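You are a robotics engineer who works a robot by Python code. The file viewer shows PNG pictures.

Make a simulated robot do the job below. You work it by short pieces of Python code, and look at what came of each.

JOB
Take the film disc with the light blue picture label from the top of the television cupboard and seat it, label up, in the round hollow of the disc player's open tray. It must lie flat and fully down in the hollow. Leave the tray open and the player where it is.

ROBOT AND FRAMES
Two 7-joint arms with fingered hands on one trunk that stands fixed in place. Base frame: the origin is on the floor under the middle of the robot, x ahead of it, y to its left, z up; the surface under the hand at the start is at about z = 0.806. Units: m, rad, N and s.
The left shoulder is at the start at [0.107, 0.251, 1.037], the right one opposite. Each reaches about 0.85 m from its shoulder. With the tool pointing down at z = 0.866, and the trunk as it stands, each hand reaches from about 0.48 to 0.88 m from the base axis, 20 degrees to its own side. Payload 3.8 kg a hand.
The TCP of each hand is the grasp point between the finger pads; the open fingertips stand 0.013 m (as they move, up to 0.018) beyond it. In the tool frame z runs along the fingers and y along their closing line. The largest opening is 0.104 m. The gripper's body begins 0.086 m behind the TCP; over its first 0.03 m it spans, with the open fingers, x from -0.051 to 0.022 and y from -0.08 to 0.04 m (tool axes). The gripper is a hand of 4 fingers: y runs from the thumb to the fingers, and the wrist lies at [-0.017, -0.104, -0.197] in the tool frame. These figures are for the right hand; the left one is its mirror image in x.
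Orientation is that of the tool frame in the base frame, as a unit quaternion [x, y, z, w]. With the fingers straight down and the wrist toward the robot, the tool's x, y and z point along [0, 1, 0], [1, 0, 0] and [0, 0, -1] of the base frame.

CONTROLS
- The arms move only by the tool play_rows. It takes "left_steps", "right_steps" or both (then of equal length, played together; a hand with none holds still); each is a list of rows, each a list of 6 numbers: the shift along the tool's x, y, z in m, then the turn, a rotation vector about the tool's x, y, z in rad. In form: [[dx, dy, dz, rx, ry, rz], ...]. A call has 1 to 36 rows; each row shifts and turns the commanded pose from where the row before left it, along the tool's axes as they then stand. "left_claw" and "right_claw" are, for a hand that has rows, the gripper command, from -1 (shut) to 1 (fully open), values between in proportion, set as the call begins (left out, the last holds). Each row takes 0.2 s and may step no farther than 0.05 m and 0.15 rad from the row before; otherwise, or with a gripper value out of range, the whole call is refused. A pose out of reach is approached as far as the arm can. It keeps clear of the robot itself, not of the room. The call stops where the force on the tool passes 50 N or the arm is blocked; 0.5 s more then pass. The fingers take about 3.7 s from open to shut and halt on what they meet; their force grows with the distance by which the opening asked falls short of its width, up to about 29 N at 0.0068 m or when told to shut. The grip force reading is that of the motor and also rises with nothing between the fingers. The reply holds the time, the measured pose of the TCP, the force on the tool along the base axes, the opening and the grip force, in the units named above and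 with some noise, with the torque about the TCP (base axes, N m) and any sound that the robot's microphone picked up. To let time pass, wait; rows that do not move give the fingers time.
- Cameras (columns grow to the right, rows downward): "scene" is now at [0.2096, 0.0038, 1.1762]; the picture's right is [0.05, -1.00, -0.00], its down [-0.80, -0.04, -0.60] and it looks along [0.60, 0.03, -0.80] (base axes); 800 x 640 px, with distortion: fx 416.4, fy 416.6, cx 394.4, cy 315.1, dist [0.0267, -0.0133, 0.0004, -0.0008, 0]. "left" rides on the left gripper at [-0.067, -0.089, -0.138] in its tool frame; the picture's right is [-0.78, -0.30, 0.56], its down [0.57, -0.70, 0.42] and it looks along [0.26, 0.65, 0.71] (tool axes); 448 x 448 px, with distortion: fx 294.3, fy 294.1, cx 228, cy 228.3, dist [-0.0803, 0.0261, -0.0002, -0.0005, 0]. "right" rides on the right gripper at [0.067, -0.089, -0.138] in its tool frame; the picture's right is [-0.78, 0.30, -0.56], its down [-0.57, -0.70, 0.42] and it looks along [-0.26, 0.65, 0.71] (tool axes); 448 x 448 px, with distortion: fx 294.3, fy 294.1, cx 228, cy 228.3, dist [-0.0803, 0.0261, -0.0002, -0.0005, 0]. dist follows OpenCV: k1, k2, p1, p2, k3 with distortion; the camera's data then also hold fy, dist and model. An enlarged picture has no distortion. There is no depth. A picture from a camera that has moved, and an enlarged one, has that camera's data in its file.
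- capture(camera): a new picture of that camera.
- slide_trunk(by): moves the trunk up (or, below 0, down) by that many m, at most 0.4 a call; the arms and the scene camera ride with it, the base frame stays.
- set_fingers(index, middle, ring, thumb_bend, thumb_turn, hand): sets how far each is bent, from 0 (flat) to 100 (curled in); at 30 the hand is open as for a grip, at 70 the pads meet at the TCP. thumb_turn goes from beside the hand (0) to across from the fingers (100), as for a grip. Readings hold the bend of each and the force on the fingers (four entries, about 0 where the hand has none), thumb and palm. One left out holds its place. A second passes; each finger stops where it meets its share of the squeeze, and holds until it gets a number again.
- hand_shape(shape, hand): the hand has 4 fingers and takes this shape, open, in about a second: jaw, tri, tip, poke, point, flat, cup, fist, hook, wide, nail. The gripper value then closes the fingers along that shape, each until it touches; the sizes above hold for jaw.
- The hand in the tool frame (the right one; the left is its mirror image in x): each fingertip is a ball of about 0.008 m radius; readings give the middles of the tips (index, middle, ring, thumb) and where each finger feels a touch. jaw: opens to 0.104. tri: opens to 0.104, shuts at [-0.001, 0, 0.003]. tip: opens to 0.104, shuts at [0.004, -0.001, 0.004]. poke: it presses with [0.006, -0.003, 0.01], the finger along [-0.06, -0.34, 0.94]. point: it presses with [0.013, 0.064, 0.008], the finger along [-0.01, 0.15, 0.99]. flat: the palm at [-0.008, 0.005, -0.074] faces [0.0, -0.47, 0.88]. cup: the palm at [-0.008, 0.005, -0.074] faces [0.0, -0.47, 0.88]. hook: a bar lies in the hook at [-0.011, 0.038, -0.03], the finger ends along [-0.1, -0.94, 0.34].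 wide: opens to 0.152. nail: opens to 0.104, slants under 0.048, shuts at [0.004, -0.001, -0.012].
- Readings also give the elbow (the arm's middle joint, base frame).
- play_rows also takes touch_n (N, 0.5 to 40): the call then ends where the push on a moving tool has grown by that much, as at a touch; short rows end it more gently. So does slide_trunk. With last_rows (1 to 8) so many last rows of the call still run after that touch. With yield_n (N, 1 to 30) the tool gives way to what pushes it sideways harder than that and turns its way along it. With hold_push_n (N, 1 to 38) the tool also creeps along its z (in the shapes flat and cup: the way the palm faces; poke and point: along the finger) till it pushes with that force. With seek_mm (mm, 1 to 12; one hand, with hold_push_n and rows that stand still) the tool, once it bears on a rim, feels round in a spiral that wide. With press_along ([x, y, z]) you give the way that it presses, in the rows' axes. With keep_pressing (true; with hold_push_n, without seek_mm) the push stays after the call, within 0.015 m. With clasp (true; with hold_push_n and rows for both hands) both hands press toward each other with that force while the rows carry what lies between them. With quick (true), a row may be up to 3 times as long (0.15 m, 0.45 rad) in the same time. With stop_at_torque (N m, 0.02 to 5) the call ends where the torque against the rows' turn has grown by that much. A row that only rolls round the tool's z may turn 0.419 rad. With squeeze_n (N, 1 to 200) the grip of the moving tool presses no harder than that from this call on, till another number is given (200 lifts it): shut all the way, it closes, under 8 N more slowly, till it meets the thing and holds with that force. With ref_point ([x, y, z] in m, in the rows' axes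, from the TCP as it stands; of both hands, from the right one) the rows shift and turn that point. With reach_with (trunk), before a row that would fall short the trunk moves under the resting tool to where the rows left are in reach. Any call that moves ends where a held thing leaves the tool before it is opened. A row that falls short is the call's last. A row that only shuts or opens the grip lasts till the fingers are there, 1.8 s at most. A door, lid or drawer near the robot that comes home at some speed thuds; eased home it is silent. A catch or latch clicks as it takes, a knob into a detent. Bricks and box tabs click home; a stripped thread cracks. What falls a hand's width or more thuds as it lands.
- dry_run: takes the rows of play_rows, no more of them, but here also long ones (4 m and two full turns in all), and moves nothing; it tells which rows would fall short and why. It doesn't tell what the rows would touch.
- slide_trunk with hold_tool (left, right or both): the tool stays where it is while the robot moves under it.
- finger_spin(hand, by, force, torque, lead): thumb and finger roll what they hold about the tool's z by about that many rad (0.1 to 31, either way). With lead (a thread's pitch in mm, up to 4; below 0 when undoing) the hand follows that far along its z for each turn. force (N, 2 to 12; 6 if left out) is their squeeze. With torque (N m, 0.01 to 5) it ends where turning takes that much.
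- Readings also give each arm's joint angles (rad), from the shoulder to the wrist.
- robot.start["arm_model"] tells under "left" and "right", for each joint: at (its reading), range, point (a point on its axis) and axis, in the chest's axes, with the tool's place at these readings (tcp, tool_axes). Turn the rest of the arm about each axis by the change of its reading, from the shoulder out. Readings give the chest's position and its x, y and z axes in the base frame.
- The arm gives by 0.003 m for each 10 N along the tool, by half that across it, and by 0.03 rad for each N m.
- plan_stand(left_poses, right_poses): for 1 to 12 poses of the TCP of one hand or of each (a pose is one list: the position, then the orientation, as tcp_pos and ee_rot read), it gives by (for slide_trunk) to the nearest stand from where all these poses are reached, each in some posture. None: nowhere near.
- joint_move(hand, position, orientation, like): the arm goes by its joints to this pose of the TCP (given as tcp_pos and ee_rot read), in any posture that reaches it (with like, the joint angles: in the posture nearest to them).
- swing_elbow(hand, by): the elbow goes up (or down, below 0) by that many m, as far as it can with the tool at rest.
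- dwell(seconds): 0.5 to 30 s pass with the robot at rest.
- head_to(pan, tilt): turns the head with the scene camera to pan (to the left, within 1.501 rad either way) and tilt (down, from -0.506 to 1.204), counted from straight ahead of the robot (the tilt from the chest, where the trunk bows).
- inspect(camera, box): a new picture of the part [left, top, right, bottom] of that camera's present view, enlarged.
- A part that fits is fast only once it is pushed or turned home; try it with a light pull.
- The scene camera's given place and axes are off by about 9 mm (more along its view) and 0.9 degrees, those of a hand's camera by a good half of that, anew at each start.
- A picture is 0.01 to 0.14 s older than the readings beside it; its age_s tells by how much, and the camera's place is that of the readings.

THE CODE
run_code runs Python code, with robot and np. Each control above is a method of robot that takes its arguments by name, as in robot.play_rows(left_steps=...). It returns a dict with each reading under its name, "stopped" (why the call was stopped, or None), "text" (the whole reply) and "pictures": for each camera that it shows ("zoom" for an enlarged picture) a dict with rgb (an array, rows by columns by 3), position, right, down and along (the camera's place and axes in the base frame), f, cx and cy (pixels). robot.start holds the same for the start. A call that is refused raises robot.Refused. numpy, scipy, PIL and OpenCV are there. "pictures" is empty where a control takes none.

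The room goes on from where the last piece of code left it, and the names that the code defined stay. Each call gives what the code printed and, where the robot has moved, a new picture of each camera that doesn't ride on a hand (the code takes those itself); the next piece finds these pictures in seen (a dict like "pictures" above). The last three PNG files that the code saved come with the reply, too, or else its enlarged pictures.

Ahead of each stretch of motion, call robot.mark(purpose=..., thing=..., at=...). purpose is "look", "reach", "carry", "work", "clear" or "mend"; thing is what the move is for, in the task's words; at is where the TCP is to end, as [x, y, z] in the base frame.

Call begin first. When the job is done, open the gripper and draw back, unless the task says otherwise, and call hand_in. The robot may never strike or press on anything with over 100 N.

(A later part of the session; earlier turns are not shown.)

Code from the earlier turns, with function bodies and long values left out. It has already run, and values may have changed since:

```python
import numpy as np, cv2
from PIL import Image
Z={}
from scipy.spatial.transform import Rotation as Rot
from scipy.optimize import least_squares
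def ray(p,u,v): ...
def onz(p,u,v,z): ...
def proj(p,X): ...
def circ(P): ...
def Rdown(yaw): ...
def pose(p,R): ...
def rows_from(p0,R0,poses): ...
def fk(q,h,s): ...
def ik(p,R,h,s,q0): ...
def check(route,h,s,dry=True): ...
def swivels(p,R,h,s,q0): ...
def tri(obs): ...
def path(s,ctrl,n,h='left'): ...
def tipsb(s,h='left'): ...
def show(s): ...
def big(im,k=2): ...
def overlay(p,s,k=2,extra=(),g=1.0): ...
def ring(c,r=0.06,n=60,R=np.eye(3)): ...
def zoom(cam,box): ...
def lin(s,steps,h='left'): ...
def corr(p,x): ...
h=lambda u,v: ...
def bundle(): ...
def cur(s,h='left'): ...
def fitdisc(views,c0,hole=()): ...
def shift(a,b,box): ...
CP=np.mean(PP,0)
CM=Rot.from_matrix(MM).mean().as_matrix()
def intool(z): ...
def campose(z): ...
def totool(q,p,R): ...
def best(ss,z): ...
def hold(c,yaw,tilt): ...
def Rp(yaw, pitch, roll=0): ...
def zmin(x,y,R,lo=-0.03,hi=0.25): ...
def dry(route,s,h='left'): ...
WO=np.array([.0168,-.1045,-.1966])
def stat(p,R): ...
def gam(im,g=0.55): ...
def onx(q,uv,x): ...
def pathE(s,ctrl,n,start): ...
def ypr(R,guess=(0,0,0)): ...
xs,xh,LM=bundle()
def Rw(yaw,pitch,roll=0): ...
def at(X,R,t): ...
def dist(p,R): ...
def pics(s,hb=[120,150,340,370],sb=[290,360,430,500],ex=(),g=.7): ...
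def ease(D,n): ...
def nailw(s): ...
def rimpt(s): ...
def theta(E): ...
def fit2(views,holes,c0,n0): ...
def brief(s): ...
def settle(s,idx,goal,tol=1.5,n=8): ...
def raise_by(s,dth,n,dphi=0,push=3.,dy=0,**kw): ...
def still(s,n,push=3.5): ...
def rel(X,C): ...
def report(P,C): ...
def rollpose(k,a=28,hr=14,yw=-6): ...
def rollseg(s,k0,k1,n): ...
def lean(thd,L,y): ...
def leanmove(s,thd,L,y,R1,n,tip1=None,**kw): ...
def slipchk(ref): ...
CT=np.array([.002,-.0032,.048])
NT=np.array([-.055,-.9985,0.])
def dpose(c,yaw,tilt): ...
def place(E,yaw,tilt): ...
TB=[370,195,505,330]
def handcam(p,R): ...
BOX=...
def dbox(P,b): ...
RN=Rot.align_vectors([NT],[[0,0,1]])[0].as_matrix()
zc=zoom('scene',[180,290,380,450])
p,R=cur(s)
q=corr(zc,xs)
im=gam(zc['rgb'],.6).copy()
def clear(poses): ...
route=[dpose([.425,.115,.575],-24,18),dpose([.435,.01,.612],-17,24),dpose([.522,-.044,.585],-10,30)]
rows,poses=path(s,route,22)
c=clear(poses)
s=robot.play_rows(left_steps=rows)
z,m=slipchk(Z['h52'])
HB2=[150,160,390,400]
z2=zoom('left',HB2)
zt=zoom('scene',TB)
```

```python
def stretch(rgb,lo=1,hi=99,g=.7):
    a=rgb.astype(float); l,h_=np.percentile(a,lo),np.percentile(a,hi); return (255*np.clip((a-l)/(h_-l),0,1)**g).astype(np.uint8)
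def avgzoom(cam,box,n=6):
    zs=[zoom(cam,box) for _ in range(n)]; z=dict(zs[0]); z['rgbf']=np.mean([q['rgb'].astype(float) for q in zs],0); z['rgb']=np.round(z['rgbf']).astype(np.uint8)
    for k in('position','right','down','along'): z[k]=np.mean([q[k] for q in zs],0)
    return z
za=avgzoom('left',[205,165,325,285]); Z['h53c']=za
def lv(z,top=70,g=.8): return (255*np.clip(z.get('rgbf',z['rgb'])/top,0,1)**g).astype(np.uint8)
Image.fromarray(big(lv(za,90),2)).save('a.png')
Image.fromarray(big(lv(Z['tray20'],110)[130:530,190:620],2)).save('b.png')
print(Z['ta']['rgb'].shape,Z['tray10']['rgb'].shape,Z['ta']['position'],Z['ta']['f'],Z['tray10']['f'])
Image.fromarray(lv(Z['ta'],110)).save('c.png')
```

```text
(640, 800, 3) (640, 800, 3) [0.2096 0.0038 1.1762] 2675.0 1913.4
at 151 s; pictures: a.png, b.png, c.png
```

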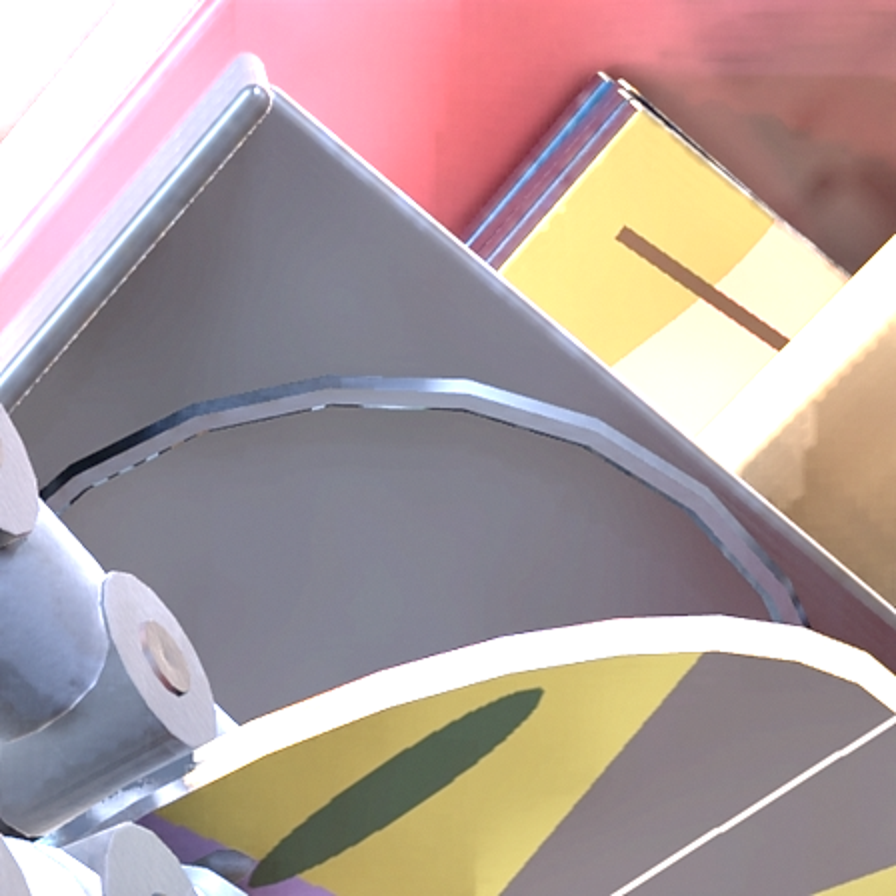

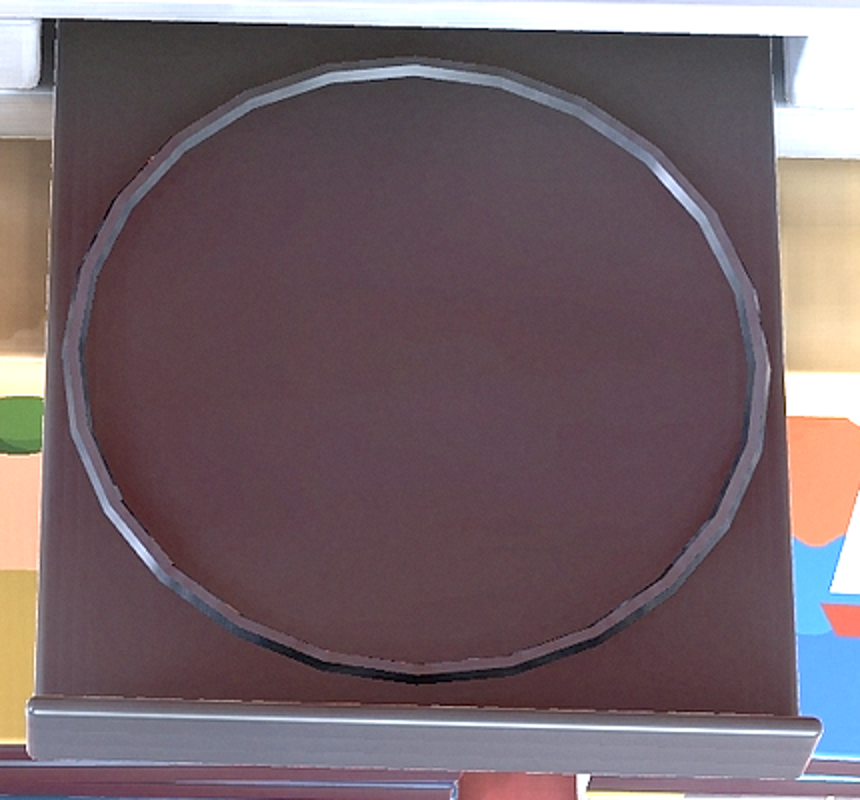

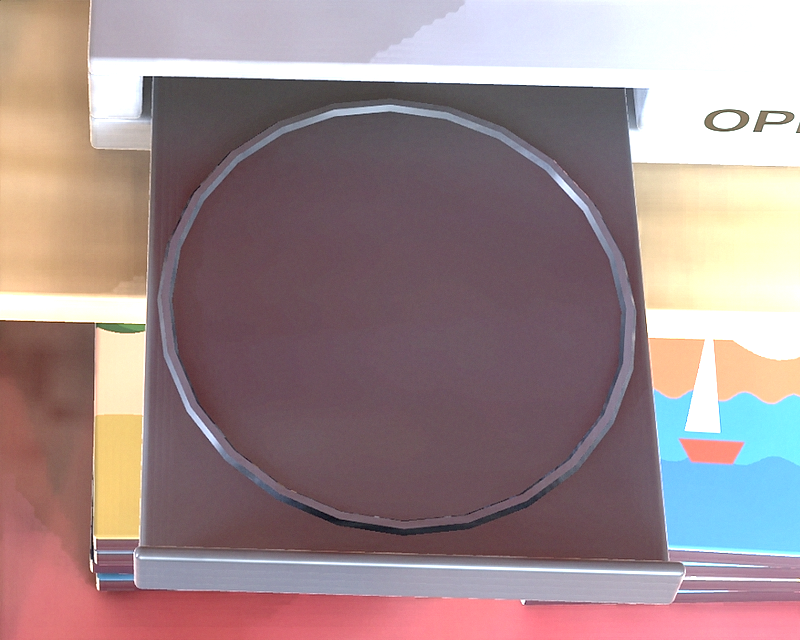

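```python
def sc2(u,v): return np.array([190+(u+.5)/2-.5,130+(v+.5)/2-.5])
qs=corr(Z['tray20'],xs); qh=corr(za,xh)
obs_s=[(0,'ib',sc2(415,77)),(0,'it',sc2(415,65)),(0,'ot',sc2(415,57)),(180,'it',sc2(420,665)),(180,'ot',sc2(420,675)),(180,'ob',sc2(420,684)),(90,'ib',sc2(81,353)),(90,'ot',sc2(62,350)),(-90,'ob',sc2(770,370)),(-90,'ib',sc2(747,368))]
obs_h=[(165,'ob',h(75,467)),(150,'ob',h(187,407)),(135,'ob',h(327,375)),(120,'ob',h(467,379)),(105,'ob',h(598,416)),(135,'it',h(328,405)),(120,'it',h(462,408)),(150,'it',h(200,434)),(165,'it',h(90,488)),(90,'ib',h(693,513)),(105,'ib',h(588,448))]
def rv(x,a,k):
    r={'ib':x[4],'it':x[4]+x[5],'ot':x[4]+x[5]+x[6],'ob':x[4]+x[5]+x[6]+x[7]}[k]; a=np.radians(a)+x[3]
    return np.array([x[0]+r*np.cos(a),x[1]+r*np.sin(a),x[2]+(x[8] if k[1]=='t' else 0)])
def f(x):
    r=[]
    for q,ob in((qs,obs_s),(qh,obs_h)):
        for a,k,uv in ob:
            X=rv(x,a,k); r+=list((proj(q,X)[0]-uv)/q['f']*((X-q['position'])@q['along'])*1000)
    return np.array(r)
r=least_squares(f,[.537,-.056,.516,0,.061,.001,.0016,.0005,.0025],x_scale=.001); XR=r.x
print(np.round(XR,4),np.round(r.fun,1))
print('corner',tri([(qs,*sc2(34,704)),(qh,*h(257,92))]) if False else '')
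zd=avgzoom('left',[165,205,345,385]); Z['h53d']=zd
p,R=cur(s)
D=ring(CT,.06,90,RN)@R.T+p
Image.fromarray(overlay(corr(zd,xh),s,g=.6,extra=[D])).save('a.png')
zs=avgzoom('scene',[385,212,485,282]); Z['s53d']=zs
Image.fromarray(overlay(corr(zs,xs),s,k=1,g=.55,extra=[D,np.array([rv(XR,a,'ib') for a in range(0,360,15)])])).save('b.png')
```

```text
[ 0.535  -0.0546  0.5216  0.0077  0.0594  0.0005  0.0034 -0.0005  0.0015] [ 0.  -0.   0.2  0.9  0.1 -0.5  0.2 -0.9  0.2  0.4  0.1 -1.   1.3 -0.1
  0.9 -0.4 -0.5 -0.4  0.2 -0.1 -1.  -0.2  0.4 -0.4  0.2 -0.2  0.4 -0.1
  0.5  0.1  0.4 -0.4  0.5 -0.3 -0.1 -0.4 -1.   0.1  0.  -0.8 -0.  -0.7]
corner 
at 151 s; pictures: a.png, b.png
```

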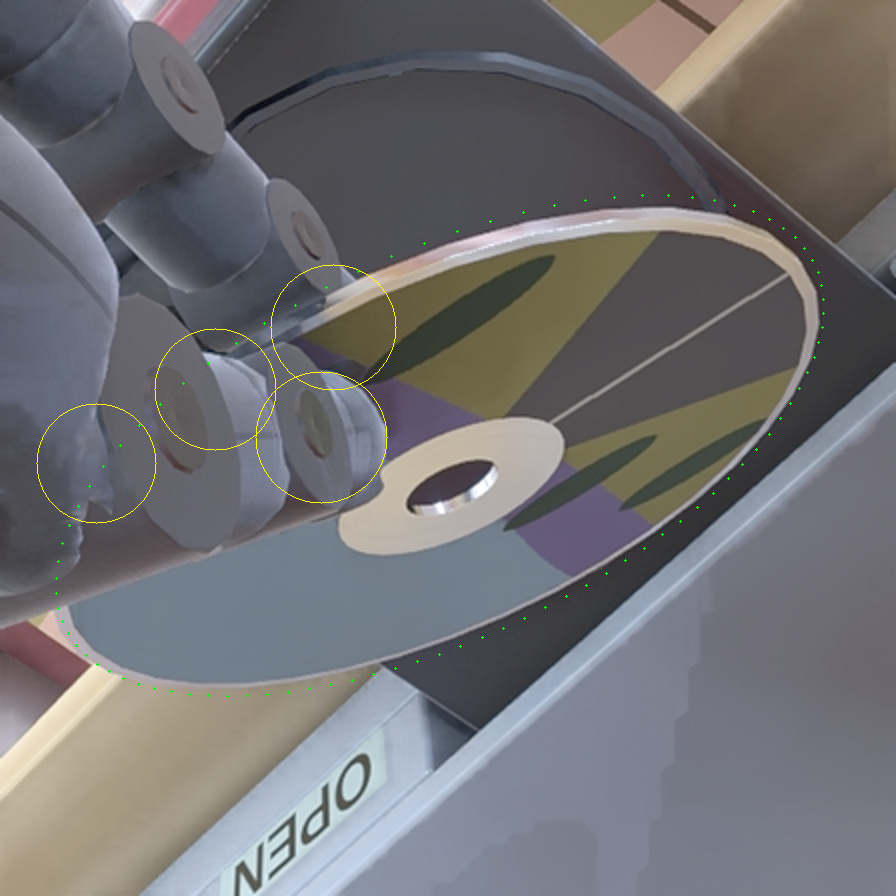

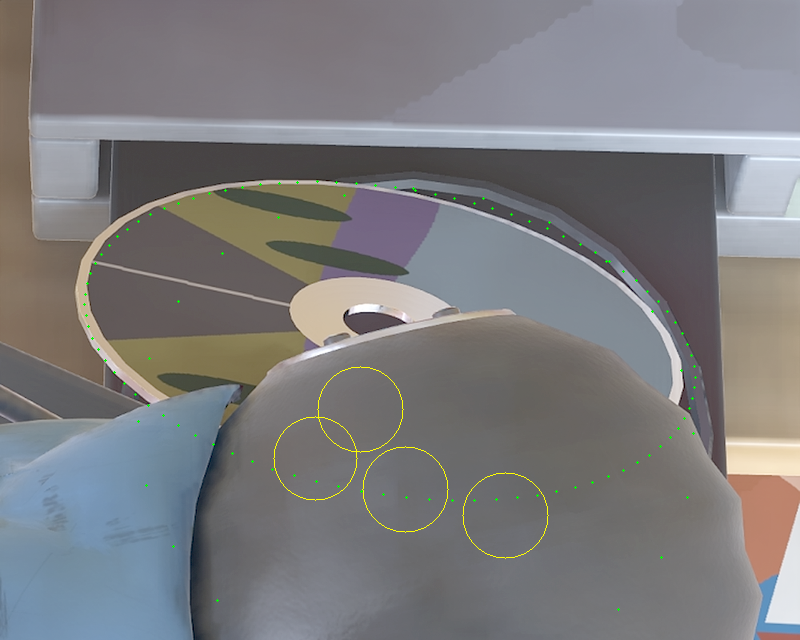

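```python
from scipy.ndimage import map_coordinates, gaussian_filter1d
qd=corr(zd,xh); qsd=corr(zs,xs)
FH=[h(*a) for a in [(787,274),(553,425),(571,577),(652,526),(658,232),(801,368),(657,437),(503,529),(620,510)]]
FS=[(92,262),(291,304),(440,204),(357,187),(107,340),(162,208),(266,244),(409,271),(352,218)]
onlab=[0,2,3,4,5]
LH=[h(*a) for a in [(400,288),(500,252),(600,233),(700,235),(760,253),(803,310),(790,392),(750,443),(700,489),(600,561),(500,614),(400,655),(300,679),(200,683),(120,665),(75,620)]]
LS=[(120,230),(200,194),(280,185),(400,195),(500,223),(560,251),(620,290),(660,335),(673,375),(89,290),(130,370)]
def onpl(q,uv,c,n):
    d=ray(q,*uv); o=np.array(q['position']); return o+d*((c-o)@n)/(d@n)
def cres(q,pts,c,Rn,rad):
    U=proj(q,ring(c,rad,720,Rn)); sc=((c-q['position'])@q['along'])/q['f']; pts=np.array(pts,float)
    i=np.argmin(((U[None]-pts[:,None])**2).sum(2),1); t=U[(i+1)%720]-U[i-1]; t/=np.linalg.norm(t,axis=1)[:,None]; e=pts-U[i]
    return (e[:,0]*t[:,1]-e[:,1]*t[:,0])*sc*1000
def edges(q,c,Rn,rad,angs,sign,w=4,thr=3):
    """subpixel edge points near a circle; sign +1: brighter outside"""
    G=q.get('rgbf',q['rgb']).astype(float).mean(2); out=[]
    for a in np.radians(angs):
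        P=lambda a,r: proj(q,c+Rn@[r*np.cos(a),r*np.sin(a),0])[0]
        u=P(a,rad); t=P(a+.01,rad)-P(a-.01,rad); n=np.array([t[1],-t[0]]); n/=np.linalg.norm(n)
        if (P(a,rad*1.02)-u)@n<0: n=-n
        d=np.arange(-w-3,w+3.01,.25); S=u+d[:,None]*n
        g=gaussian_filter1d(map_coordinates(G,[S[:,1],S[:,0]],order=1,mode='nearest'),3,order=1)*4*sign
        g[np.abs(d)>w]=-1e9; i=np.argmax(g)
        if g[i]>thr and abs(d[i])<w: out.append(S[i])
    return np.array(out)
p,R=cur(s); Rd0=R@RN; c0=p+R@CT
def unpack(x): return x[:3],Rd0@Rot.from_rotvec([x[3],x[4],0]).as_matrix(),np.r_[0,0,0,x[5],x[6],0]
def fd(x,LH,LS,OH=None,OS=None):
    c,Rn,dx=unpack(x); q2=corr(qsd,dx); n=Rn[:,2]
    r=list(cres(qd,LH,c,Rn,x[7]))+list(cres(q2,LS,c,Rn,x[7]))
    for a,b in zip(FH,FS): r+=list((onpl(qd,a,c,n)-onpl(q2,b,c,n))*600)
    return np.array(r)
r=least_squares(fd,np.r_[c0,.01,.01,0,0,.058],args=(LH,LS),x_scale=.001); c,Rn,dx=unpack(r.x); print(np.round(r.x,4),np.round(r.fun,1))
LH2=edges(qd,c,Rn,r.x[7],np.arange(0,360,4),1,w=2.5,thr=6); LS2=edges(corr(qsd,dx),c,Rn,r.x[7],np.arange(0,360,4),1,w=3,thr=10)
r=least_squares(fd,r.x,args=(LH2,LS2),x_scale=.001,loss='soft_l1',f_scale=.2); c,Rn,dx=unpack(r.x); print(len(LH2),len(LS2),np.round(r.x,4),np.round(r.fun,1))
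print('in tool',R.T@(c-p),R.T@Rn[:,2]); XD=r.x
OS=edges(corr(qsd,dx),c,Rn,r.x[7]+.0018,np.arange(0,360,4),-1,w=4,thr=10)
print('outer radius in scene',np.round([np.linalg.norm(onpl(corr(qsd,dx),u,c,Rn[:,2])-c)*1000 for u in OS],1))
qs=corr(corr(Z['tray20'],xs),dx)
r=least_squares(f,XR,x_scale=.001); XR=r.x; print(np.round(XR,4),np.round(r.fun,1))
print(Z['tray20']['position'],zs['position'])
```

```text
[ 0.5226 -0.046   0.5834 -0.0248  0.0281 -0.0019  0.0053  0.0578] [ 0.1 -0.1 -0.1  0.2  0.1  0.2 -0.7 -0.3  0.1  0.1  0.  -0.4 -0.5 -0.1
 -0.   0.3  0.2  0.1  0.2  0.1  0.1  0.3  0.1 -0.1 -0.1 -0.  -0.5 -0.
 -0.2 -0.   0.  -0.  -0.  -0.3  0.   0.2 -0.5  0.   0.3 -0.4 -0.4  0.2
  1.1  0.5 -0.6  0.5 -0.2 -0.3 -0.9  0.2  0.6 -0.3  0.2  0.2]
78 59 [ 0.5228 -0.0462  0.5831 -0.0274  0.0272 -0.0022  0.0057  0.058 ] [ 0.1  0.  -0.   0.1 -0.   0.   0.   0.   0.  -0.   0.1  0.1  0.1  0.1
  0.   0.1  0.1  0.1  0.1 -0.   0.1 -0.  -0.   0.1 -0.  -0.  -0.  -0.
 -0.  -0.1 -0.  -0.  -0.1 -0.1 -0.2 -0.  -0.1 -0.1  0.  -0.1  0.1  0.
 -0.   0.1 -0.1  0.1  0.1  0.1  0.2 -0.   0.1  0.1  0.1  0.1 -0.   0.
  0.  -0.   0.1 -0.1  0.  -0.1 -0.1 -0.  -0.1 -0.8  0.1  0.7 -0.1 -0.1
 -0.1 -0.  -0.1 -0.  -0.  -0.   0.  -0.   0.2  0.1 -0.   0.  -0.1  0.
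 -0.1 -0.1 -0.1 -0.2 -0.1 -0.1 -0.1 -0.  -0.1 -0.1 -0.  -0.1 -0.1 -0.1
 -0.  -0.   0.   0.1  0.   0.1  0.1  0.   0.  -0.   0.1  0.1  0.1  0.1
  0.   0.1  0.1  0.   0.1 -0.   0.   0.  -0.1  0.  -0.  -0.1 -0.1 -0.
 -0.2  0.  -0.1 -0.  -0.  -0.   0.1 -0.   0.1  0.3  0.2  0.2 -0.1 -0.1
  0.2  0.1 -0.1 -0.   0.   0.  -0.3  0.   0.2 -0.2 -0.2  0.1  1.4  0.6
 -0.8  0.7 -0.2 -0.5 -0.7  0.3  0.5 -0.   0.2  0. ]
in tool [ 0.0039 -0.0028  0.0495] [-0.0293 -0.9992  0.0289]
outer radius in scene [59.9 60.  60.  60.  60.2 60.1 60.1 60.1 60.  60.3 60.  60.1 60.1 59.9
 60.1 59.8 59.9 59.9 59.8 59.9 59.7 59.8 59.8 59.7 60.4 59.5 59.7 59.7
 59.5 59.8 59.7 59.6 59.7 59.6 59.8 59.7 59.7 59.8 59.7 59.9 59.8 59.9
 60.  59.9 60.1 60.  60.1 60.4 60.5 60.2 59.8 60.1]
[ 0.5411 -0.0596  0.5074  0.006   0.0614  0.0008  0.0023  0.0009  0.0013] [-0.4 -0.7 -0.3  0.2 -0.3 -0.3 -0.2  0.1 -0.2  0.4 -0.3  0.2  0.2 -0.2
  0.6 -0.4  0.2 -0.2  0.4  0.1 -0.4 -0.1  0.8 -0.2  0.3  0.1  0.1  0.2
 -0.1  0.4  0.5 -0.1  0.2  0.1  0.3 -0.2 -0.4  0.2 -1.1 -0.4 -0.8 -0.2]
[0.1881 0.0025 1.1556] [0.1882 0.0015 1.1557]
at 151 s; pictures: none, as the robot has not moved
```

```python
p,R=cur(s); c,Rn,dx=unpack(XD)
NT=R.T@Rn[:,2]; CTT=R.T@(c-p); TH=.002; CT=CTT-TH*NT; RN=Rot.align_vectors([NT],[[0,0,1]])[0].as_matrix()
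YAW=-10; U=np.array([np.cos(np.radians(YAW)),np.sin(np.radians(YAW)),0]); V=np.array([-U[1],U[0],0]); UP=np.array([0,0,1.])
E=XR[:3]+.0595*U
PF=place(E,YAW,37); cam=PF[0]+PF[1]@CP; dv=(cam-E)/np.linalg.norm(cam-E); print(E,PF[0],dv,clear([PF]))
PH=place(E+dv*.0105/dv[2],YAW,37)
rows,poses=path(s,[PH],10); cl=clear(poses); print(cl)
assert cl[('wrist','top')]>.015 and cl[('cam','top')]>.012
robot.mark(purpose='carry',thing='film disc with the light blue picture label',at=[float(v) for v in np.round(PF[0],3)])
s=robot.play_rows(left_steps=rows); s54=s
brief(s); print(cur(s)[0],PH[0],s['stopped'])
zd2=avgzoom('left',[165,205,345,385]); zs2=avgzoom('scene',[385,212,485,282]); Z['h54d']=zd2; Z['s54d']=zs2
z2=avgzoom('left',[150,140,390,380]); Z['h54b']=z2
RG=lambda k: np.array([rv(XR,a,k) for a in range(0,360,15)])
Image.fromarray(overlay(corr(z2,xh),s,g=.55,extra=[RG('ob')])).save('a.png')
Image.fromarray(gam(zs2['rgb'],.55)).save('b.png')
```

```text
[ 0.5997 -0.0699  0.5074] [ 0.5131 -0.0506  0.5715] [-0.4901  0.3456  0.8002] {('disc', 'tray'): 0.0, ('disc', 'player'): 0.005, ('disc', 'shelf'): 0.012, ('knuck', 'tray'): 0.017, ('cam', 'stile'): 0.053, ('cam', 'top'): 0.013, ('wrist', 'top'): 0.012}
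{('disc', 'tray'): 0.0, ('disc', 'player'): 0.012, ('disc', 'shelf'): 0.023, ('knuck', 'tray'): 0.028, ('cam', 'stile'): 0.054, ('cam', 'top'): 0.004, ('wrist', 'top'): 0.018}
Traceback (most recent call last):
  File "code90", line 8, in <module>
    assert cl[('wrist','top')]>.015 and cl[('cam','top')]>.012
           ^^^^^^^^^^^^^^^^^^^^^^^^^^^^^^^^^^^^^^^^^^^^^^^^^^^
AssertionError
at 151 s; pictures: none, as the robot has not moved
```

```python
for yaw in (-10,0,8,15):
    for tilt in (33,35,37):
        U=np.array([np.cos(np.radians(yaw)),np.sin(np.radians(yaw)),0]); E=XR[:3]+.0595*U
        PF=place(E,yaw,tilt); cam=PF[0]+PF[1]@CP; dv=(cam-E)/np.linalg.norm(cam-E)
        PH=place(E+dv*.0105/dv[2],yaw,tilt); rows,poses=path(s,[PH],10); cl=clear(poses+[PF])
        print(yaw,tilt,{k:v for k,v in cl.items() if k[0]!='disc'})
    check([PF],'left',s)
```

```text
-10 33 {('knuck', 'tray'): 0.008, ('cam', 'top'): 0.023, ('wrist', 'top'): 0.032}
-10 35 {('knuck', 'tray'): 0.012, ('cam', 'stile'): 0.058, ('cam', 'top'): 0.014, ('wrist', 'top'): 0.022}
-10 37 {('knuck', 'tray'): 0.017, ('cam', 'stile'): 0.053, ('cam', 'top'): 0.004, ('wrist', 'top'): 0.012}
every row is in reach
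left fingertips at the last pose, as now bent (base frame): [[0.516, -0.044, 0.569], [0.511, -0.061, 0.568], [0.506, -0.079, 0.57], [0.521, -0.052, 0.58]]
[ 0.5131 -0.0506  0.5715] [ 0.83  0.   -1.24  1.44  0.29 -1.5  -2.11] 0.0 elbow [0.295 0.223 0.774] wrist [ 0.411 -0.053  0.77 ]
0 33 {('knuck', 'tray'): 0.008, ('cam', 'top'): 0.031, ('wrist', 'top'): 0.031}
0 35 {('knuck', 'tray'): 0.012, ('cam', 'top'): 0.024, ('wrist', 'top'): 0.021}
0 37 {('knuck', 'tray'): 0.017, ('cam', 'top'): 0.014, ('wrist', 'top'): 0.012}
every row is in reach
left fingertips at the last pose, as now bent (base frame): [[0.514, -0.048, 0.569], [0.512, -0.066, 0.568], [0.51, -0.085, 0.57], [0.52, -0.055, 0.58]]
[ 0.5119 -0.0556  0.5715] [ 0.82 -0.08 -1.21  1.36  0.22 -1.55 -1.97] 0.0 elbow [0.29  0.198 0.774] wrist [ 0.412 -0.075  0.77 ]
8 33 {('knuck', 'tray'): 0.008, ('cam', 'top'): 0.033, ('wrist', 'top'): 0.028}
8 35 {('knuck', 'tray'): 0.012, ('cam', 'top'): 0.032, ('wrist', 'top'): 0.018}
8 37 {('knuck', 'tray'): 0.017, ('cam', 'top'): 0.022, ('wrist', 'top'): 0.008}
every row is in reach
left fingertips at the last pose, as now bent (base frame): [[0.512, -0.052, 0.569], [0.513, -0.07, 0.568], [0.513, -0.089, 0.57], [0.52, -0.058, 0.58]]
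[ 0.5117 -0.0597  0.5715] [ 0.81 -0.14 -1.19  1.28  0.18 -1.57 -1.86] 0.0 elbow [0.287 0.177 0.777] wrist [ 0.415 -0.093  0.77 ]
15 33 {('knuck', 'tray'): 0.008, ('cam', 'top'): 0.033, ('wrist', 'top'): 0.023}
15 35 {('knuck', 'tray'): 0.012, ('cam', 'top'): 0.033, ('wrist', 'top'): 0.013}
15 37 {('knuck', 'tray'): 0.017, ('cam', 'top'): 0.028, ('wrist', 'top'): 0.003}
every row is in reach
left fingertips at the last pose, as now bent (base frame): [[0.512, -0.055, 0.569], [0.515, -0.073, 0.568], [0.517, -0.092, 0.57], [0.52, -0.061, 0.58]]
[ 0.5119 -0.0633  0.5715] [ 0.81 -0.2  -1.16  1.2   0.14 -1.59 -1.76] 0.0 elbow [0.286 0.159 0.782] wrist [ 0.42  -0.108  0.77 ]
at 151 s; pictures: scene
```

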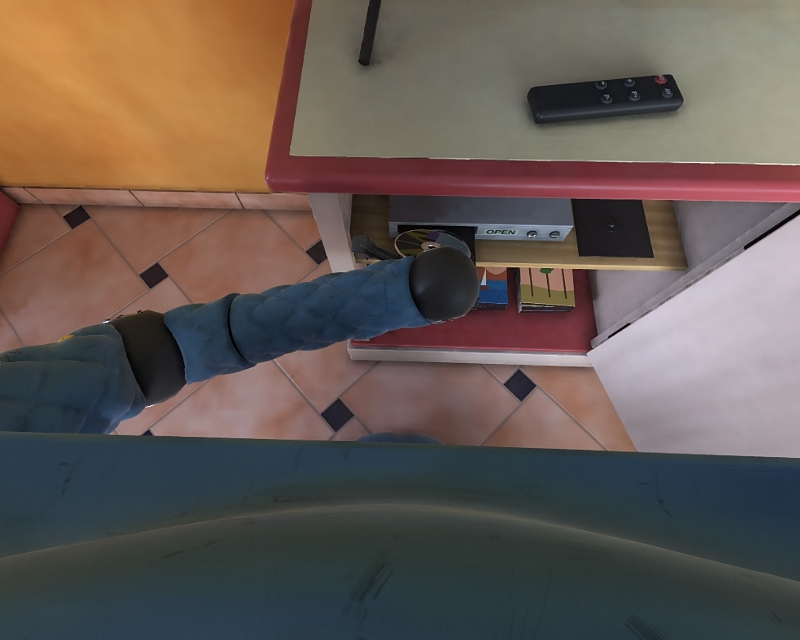

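```python
YAW=0; TILT=35.5; U=np.array([1.,0,0]); V=np.array([0,1.,0])
E=XR[:3]+.0595*U
PF=place(E,YAW,TILT); cam=PF[0]+PF[1]@CP; dv=(cam-E)/np.linalg.norm(cam-E)
PH=place(E+[-.005,.002,.0105],YAW,TILT)
rows,poses=path(s,[PH],10); cl=clear(poses); print(cl)
assert cl[('wrist','top')]>.015 and cl[('cam','top')]>.012
robot.mark(purpose='carry',thing='film disc with the light blue picture label',at=[float(v) for v in np.round(PF[0],3)])
s=robot.play_rows(left_steps=rows); s54=s
brief(s); print(cur(s)[0],PH[0],s['stopped'])
zd2=avgzoom('left',[165,205,345,385]); zs2=avgzoom('scene',[385,212,485,282]); Z['h54d']=zd2; Z['s54d']=zs2
z2=avgzoom('left',[150,140,390,380]); Z['h54b']=z2
RG=lambda k: np.array([rv(XR,a,k) for a in range(0,360,15)])
Image.fromarray(overlay(corr(z2,xh),s,g=.55,extra=[RG('ob')])).save('a.png')
Image.fromarray(gam(zs2['rgb'],.55)).save('b.png')
```

```text
{('disc', 'tray'): 0.0, ('disc', 'player'): 0.01, ('disc', 'shelf'): 0.023, ('knuck', 'tray'): 0.024, ('cam', 'top'): 0.02, ('wrist', 'top'): 0.023}
153.8 theta 91.9 len 0.5955 [0.1, 0.0, -0.4] [8.2, 0.8, 1.5, 0.0, 10.4, 0.1] [70.0, 71.0, 72.0, 68.0, 100.0] [[-0.0063, 0.0024, 0.0045], [0.0114, 0.0031, 0.0025], [0.0303, 0.0023, 0.0001], [-0.0004, -0.011, 0.003]] [[-0.007, -0.0035, 0.0037], [0.0104, -0.0038, 0.003], [0.0286, -0.0038, 0.0002], [-0.0002, -0.0055, 0.0034]] None
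[ 0.505  -0.0526  0.58  ] [ 0.5053 -0.0536  0.5797] None
at 154 s; pictures: scene, a.png, b.png
```

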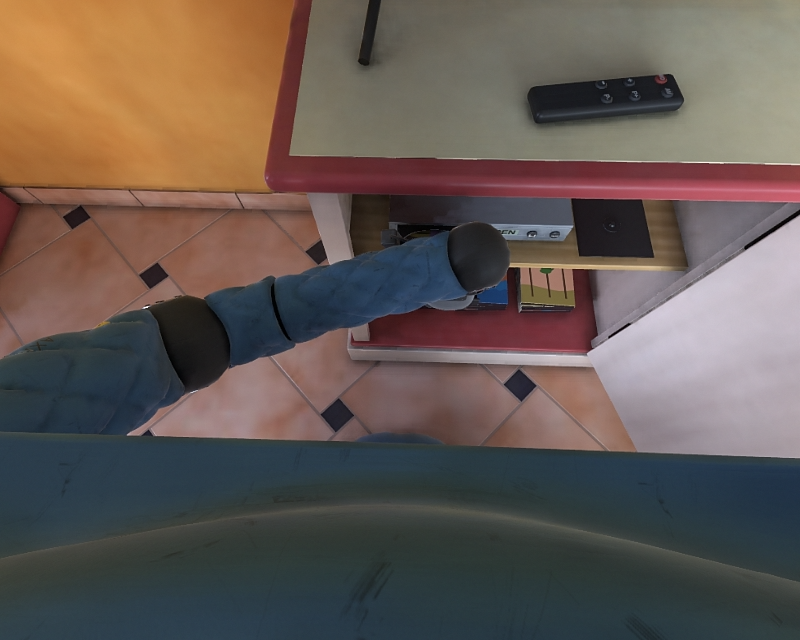

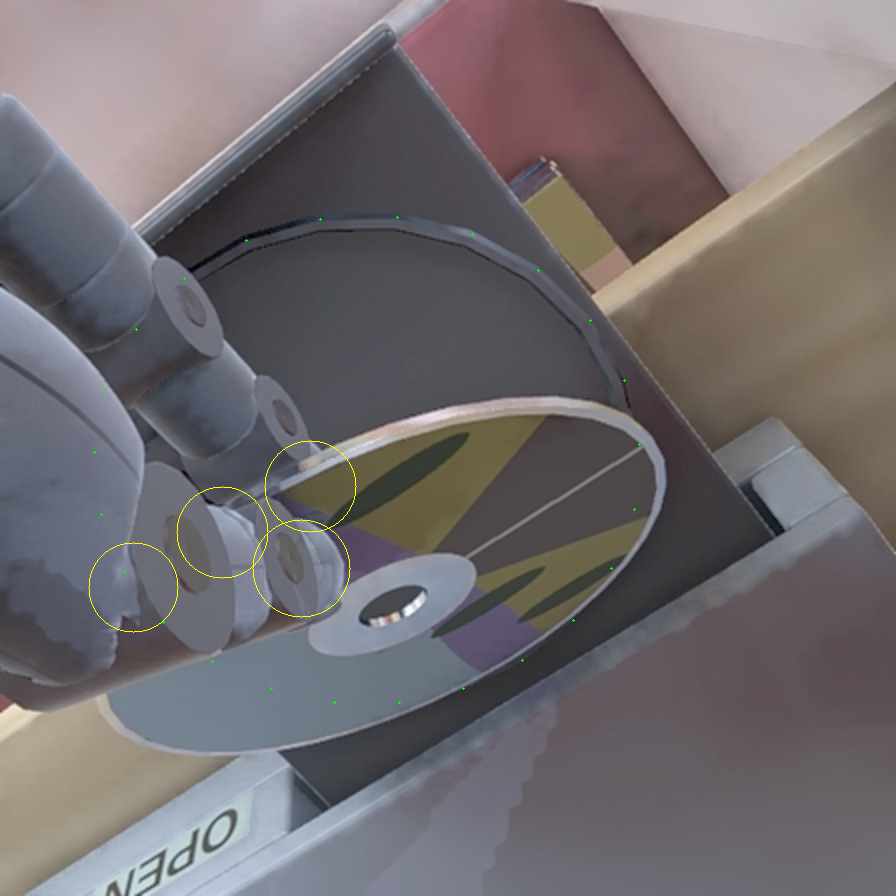

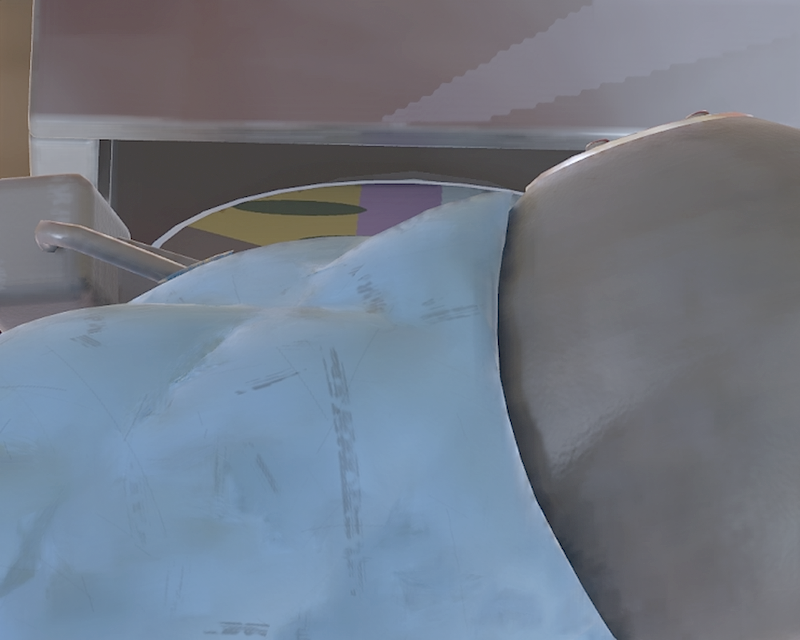

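```python
za2=avgzoom('left',[195,160,335,300]); Z['h54c']=za2
Image.fromarray(big(lv(za2,70),2)).save('a.png')
zs3=avgzoom('scene',[400,215,460,263]); Z['s54e']=zs3
Image.fromarray(lv(zs3,110,.6)).save('b.png')
Image.fromarray(big(gam(zd2['rgb'],.55),2)).save('c.png')
```

```text
at 154 s; pictures: a.png, b.png, c.png
```

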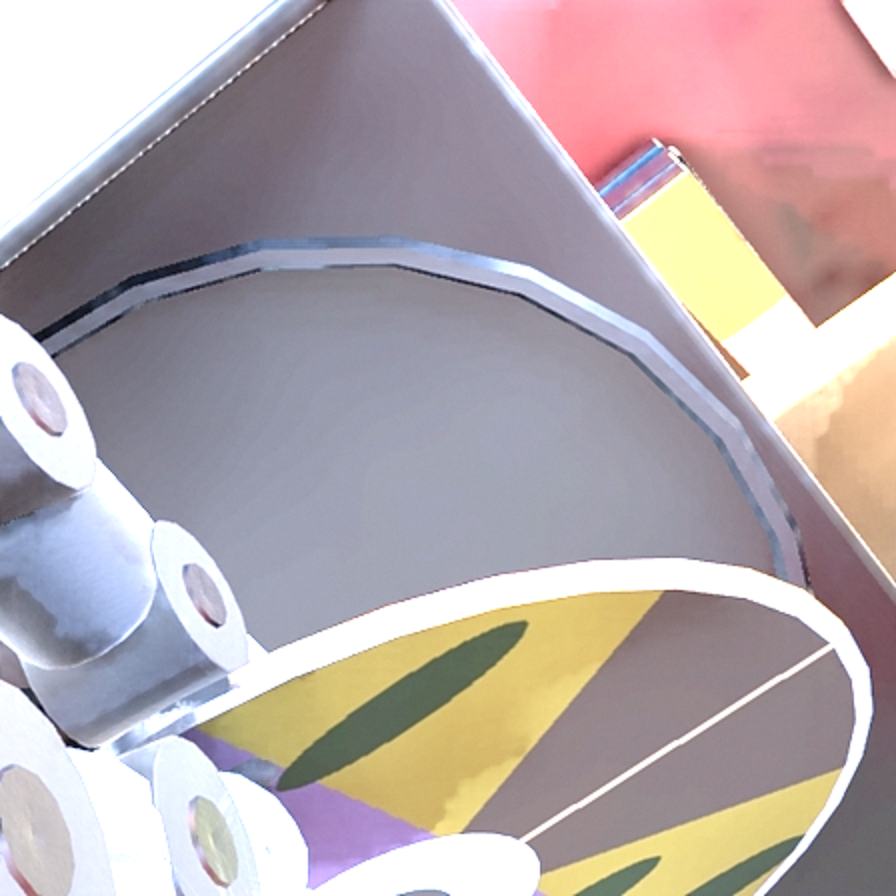

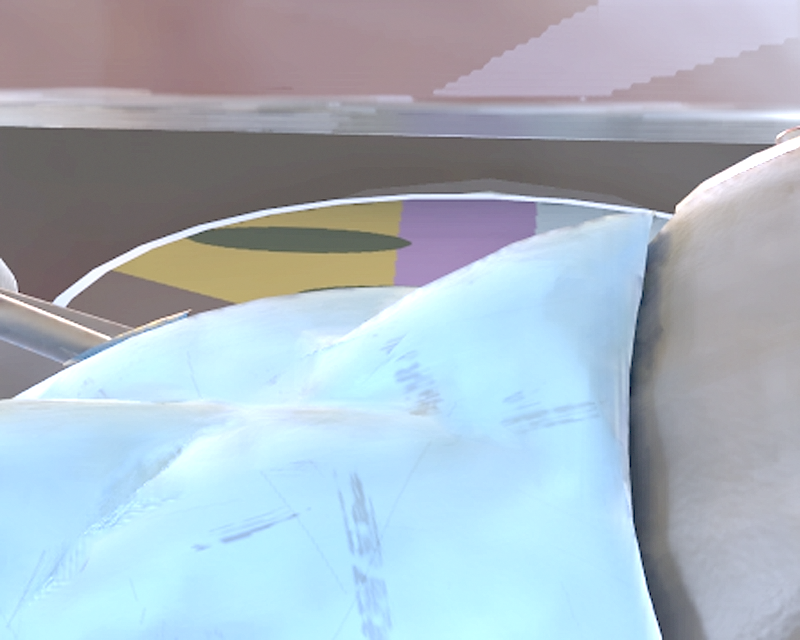

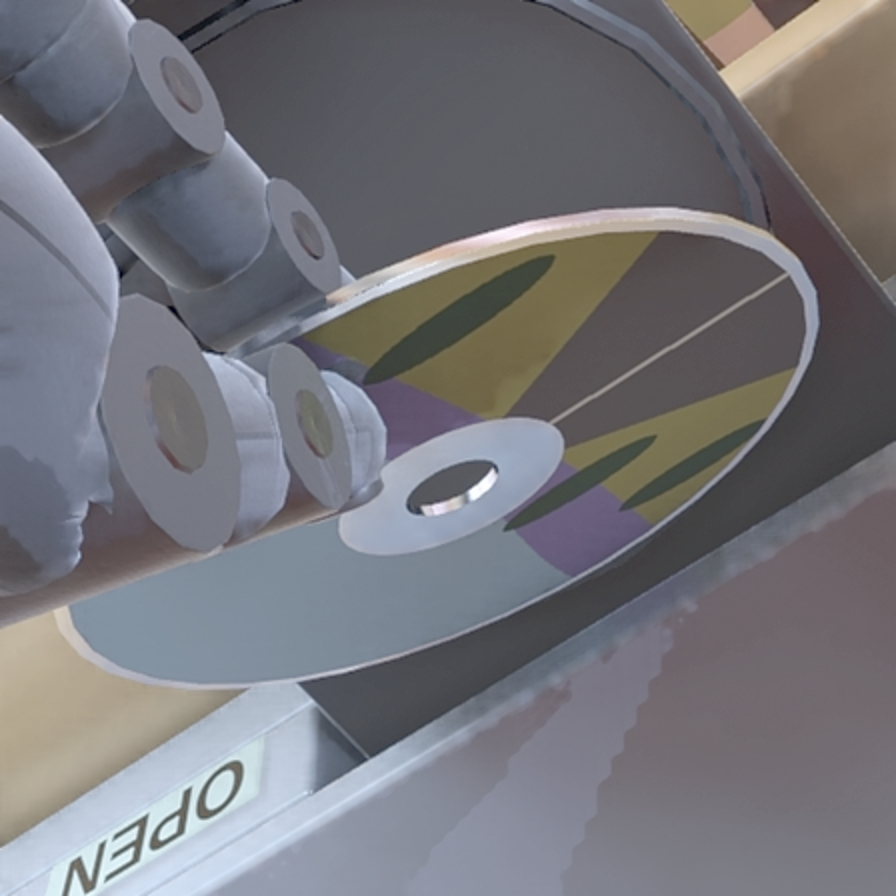

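```python
p,R=cur(s)
def wcam(z,p,R):
    q=intool(z); q['position']=p+R@q['position']
    for k in('right','down','along'): q[k]=R@q[k]
    return q
Rm=campose(za2)[1]; print('rot diff deg',np.degrees(Rot.from_matrix(Rm@R.T).as_rotvec()), campose(za2)[0]-p)
def fitdisc(q,c,n,ws=(5,2.5,2)):
    R0=Rot.align_vectors([n],[[0,0,1]])[0].as_matrix(); x=np.r_[c,1e-3,1e-3]
    un=lambda x:(x[:3],R0@Rot.from_rotvec([x[3],x[4],0]).as_matrix())
    for w in ws:
        pts=edges(q,*un(x),.058,np.arange(0,360,3),1,w=w,thr=6)
        r=least_squares(lambda x:cres(q,pts,*un(x),.058),x,x_scale=.001,loss='cauchy',f_scale=.2); x=r.x
    c,Rn=un(x); return c,Rn[:,2],len(pts),np.median(np.abs(r.fun))
qd2=wcam(zd2,p,R); c2,n2,k,e=fitdisc(qd2,p+R@CTT,R@NT); print('disc',c2,n2,k,e,'tool',R.T@(c2-p),R.T@n2)
def lowpt(c,n):
    d=-UP+n*(n@UP); d/=np.linalg.norm(d); return c-TH*n+.06*d
print('low point',lowpt(c2,n2))
F3=[onpl(qd2,h(*a),c2,n2) for a in [(571,577),(652,526),(801,368),(620,510)]]; F3s=[(536,202),(403,200),(114,269),(412,243)]
q3=corr(zs3,xs); qh2=wcam(za2,p,R)
obs_h2=[(a,'ob',h(*u)) for a,u in {165:(133,275),150:(257,238),135:(397,236),120:(527,267),105:(645,330),90:(738,417),75:(796,520)}.items()]+[(a,'ib',h(*u)) for a,u in {150:(265,269),135:(393,266),120:(519,294),105:(628,353),90:(713,437),75:(765,533)}.items()]+[(a,'it',h(*u)) for a,u in {120:(523,292),105:(635,352),90:(724,435),75:(778,532)}.items()]
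obs_s2=[(0,'ot',(490,178)),(0,'it',(490,192))]
q20=corr(Z['tray20'],xs)
def f2(x):
    r=[]; qa=corr(q3,np.r_[0,0,0,x[9:11],0]); qb=corr(q20,np.r_[0,0,0,x[11:14]])
    for q,ob,w in((qb,obs_s,1),(qh2,obs_h2,1.5),(qa,obs_s2,1.5)):
        for a,k,uv in ob:
            X=rv(x,a,k); r+=list(w*(proj(q,X)[0]-uv)/q['f']*((X-q['position'])@q['along'])*1000)
    for X,uv in zip(F3,F3s): r+=list((proj(qa,X)[0]-uv)/qa['f']*((X-qa['position'])@qa['along'])*1000)
    return np.array(r)
r=least_squares(f2,np.r_[XR[:9],.001,.001,.001,.001,.001],x_scale=.001); X2=r.x; print(np.round(X2,4),np.round(r.fun,1))
J=r.jac; print('sd',np.round(np.sqrt(np.diag(np.linalg.inv(J.T@J)))*np.std(r.fun),4))
print('needed',X2[:3]+.0595*U-lowpt(c2,n2))
```

```text
rot diff deg [-0.0694 -0.0045  0.0094] [-0.0007 -0.0023  0.    ]
disc [ 0.5474 -0.055   0.5553] [ 0.5813 -0.0024  0.8137] 101 0.06187142766238038 tool [ 0.0021 -0.0031  0.049 ] [-0.0286 -0.9991  0.0318]
low point [ 0.595  -0.0552  0.5188]
[ 0.5399 -0.0564  0.5096  0.0039  0.0611  0.0011  0.0022  0.0006  0.002
 -0.0013  0.0016 -0.0014  0.001   0.0038] [-0.4 -0.3 -0.2 -0.1 -0.2 -0.4 -0.1  0.3 -0.1  0.4 -0.3  0.2  0.4  0.2
  0.6 -0.3  0.  -0.1  0.3  0.2 -0.1  0.2  0.8  0.1  0.  -0.2  0.4 -0.1
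  0.1 -0.2 -0.3  0.1  0.1  0.6  0.2 -0.1  0.  -0.1 -0.5  0.1 -0.5 -0.
 -0.4 -0.3  0.5  0.2 -0.2 -0.3 -0.2 -0.3 -0.4  0.   0.3  0.9 -0.3  0.1
 -0.2  0.1  0.6  0.2  0.5  0.1 -0.3 -0.6  0.  -0. ]
sd [0.0004 0.0002 0.0008 0.0016 0.0002 0.0001 0.0002 0.0002 0.0002 0.0002
 0.0002 0.0003 0.0004 0.0023]
needed [ 0.0043 -0.0011 -0.0092]
at 154 s; pictures: none, as the robot has not moved
```

```python
s=robot.play_rows(left_steps=lin(s,ease([.0039,-.0011,-.0088],6)),touch_n=2); s55=s
brief(s); print(cur(s)[0],s['stopped'])
SHAPE=X2.copy()
def ringedges(q,x,k,angs,sign,w,thr=1.0):
    G=q.get('rgbf',q['rgb']).astype(float).mean(2); out=[]
    for a in angs:
        A,B=proj(q,np.array([rv(x,a,k),rv(x,a+15,k)])); C=proj(q,x[:3])[0]
        t=B-A; n=np.array([t[1],-t[0]]); n/=np.linalg.norm(n); n*=np.sign(n@(A-C))
        for fr in(.2,.4,.6,.8):
            d=np.arange(-w-3,w+3.01,.25); S=A+fr*t+d[:,None]*n
            g=gaussian_filter1d(map_coordinates(G,[S[:,1],S[:,0]],order=1,mode='nearest'),3,order=1)*4*sign
            g[np.abs(d)>w]=-1e9; i=np.argmax(g)
            if g[i]>thr and abs(d[i])<w: out.append((a,S[i]))
    return out
def look(tag):
    A=avgzoom('left',[195,160,335,300]); D=avgzoom('left',[165,205,345,385]); S=avgzoom('scene',[400,215,460,263]); Z[tag]=(A,D,S); return A,D,S
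def ringtrack(qref,xref,q,x0,angs=np.arange(72,168,1.)):
    """ring place in a new hand picture, by matching its look in a reference picture"""
    a=np.radians(angs)[:,None]; rr=np.arange(.058,.068,.0004)[None]
    P=np.stack([rr*np.cos(a),rr*np.sin(a),0*a*rr+.0012],-1).reshape(-1,3)
    def samp(G,q,c):
        u=proj(q,P+c); v=map_coordinates(G,[u[:,1],u[:,0]],order=1,mode='nearest').reshape(len(a),-1); return (v-v.mean(1,keepdims=True)).ravel()
    c=np.array(x0[:3],float)
    for sg in(3,1.5,.8):
        G0=cv2.GaussianBlur(np.log(qref['rgbf'].mean(2)+5),(0,0),sg); G=cv2.GaussianBlur(np.log(q['rgbf'].mean(2)+5),(0,0),sg); v0=samp(G0,qref,xref[:3])
        r=least_squares(lambda y:samp(G,q,np.r_[y,x0[2]])-v0,c[:2],x_scale=.001,diff_step=1e-4,loss='soft_l1',f_scale=.05); c=np.r_[r.x,x0[2]]
    r3=least_squares(lambda y:samp(G,q,y)-v0,c,x_scale=.001,diff_step=1e-4,loss='soft_l1',f_scale=.05)
    return c,r3.x,np.corrcoef(r3.fun+v0,v0)[0,1]
A,D,S=look('55'); p,R=cur(s)
c3,n3,k,e=fitdisc(wcam(D,p,R),p+R@np.array([.0021,-.0031,.049]),R@NT); print('disc',c3,n3,k,e,'tool',R.T@(c3-p),R.T@n3,'low',lowpt(c3,n3))
cr,cr3,cc=ringtrack(qh2,SHAPE,wcam(A,p,R),SHAPE); print('ring',cr,cr3,cc,'low rel',lowpt(c3,n3)-cr,lowpt(c3,n3)-cr3)
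Image.fromarray(big(gam(D['rgb'],.55),2)).save('a.png'); Image.fromarray(lv(S,110,.6)).save('b.png')
```

```text
155.5 theta 92.3 len 0.5899 [-0.7, -0.5, 0.3] [7.8, 1.0, 1.8, 0.0, 10.4, 0.1] [70.0, 71.0, 72.0, 68.0, 100.0] [[-0.0063, 0.0024, 0.0045], [0.0114, 0.0031, 0.0025], [0.0303, 0.0023, 0.0001], [-0.0004, -0.011, 0.003]] [[-0.0072, -0.0035, 0.0034], [0.011, -0.0044, 0.0027], [0.0285, -0.004, 0.0009], [0.0001, -0.0049, 0.003]] None
[ 0.5084 -0.053   0.5739] None
disc [ 0.5508 -0.0557  0.5492] [ 0.5791 -0.0022  0.8152] 102 0.03573720793365932 tool [ 0.0023 -0.0031  0.049 ] [-0.0282 -0.9992  0.0279] low [ 0.5986 -0.0559  0.5128]
ring [ 0.5398 -0.0557  0.5096] [ 0.5395 -0.0556  0.5107] 0.9790853543254281 low rel [ 0.0588 -0.0002  0.0032] [ 0.059  -0.0003  0.0021]
at 156 s; pictures: scene, a.png, b.png
```

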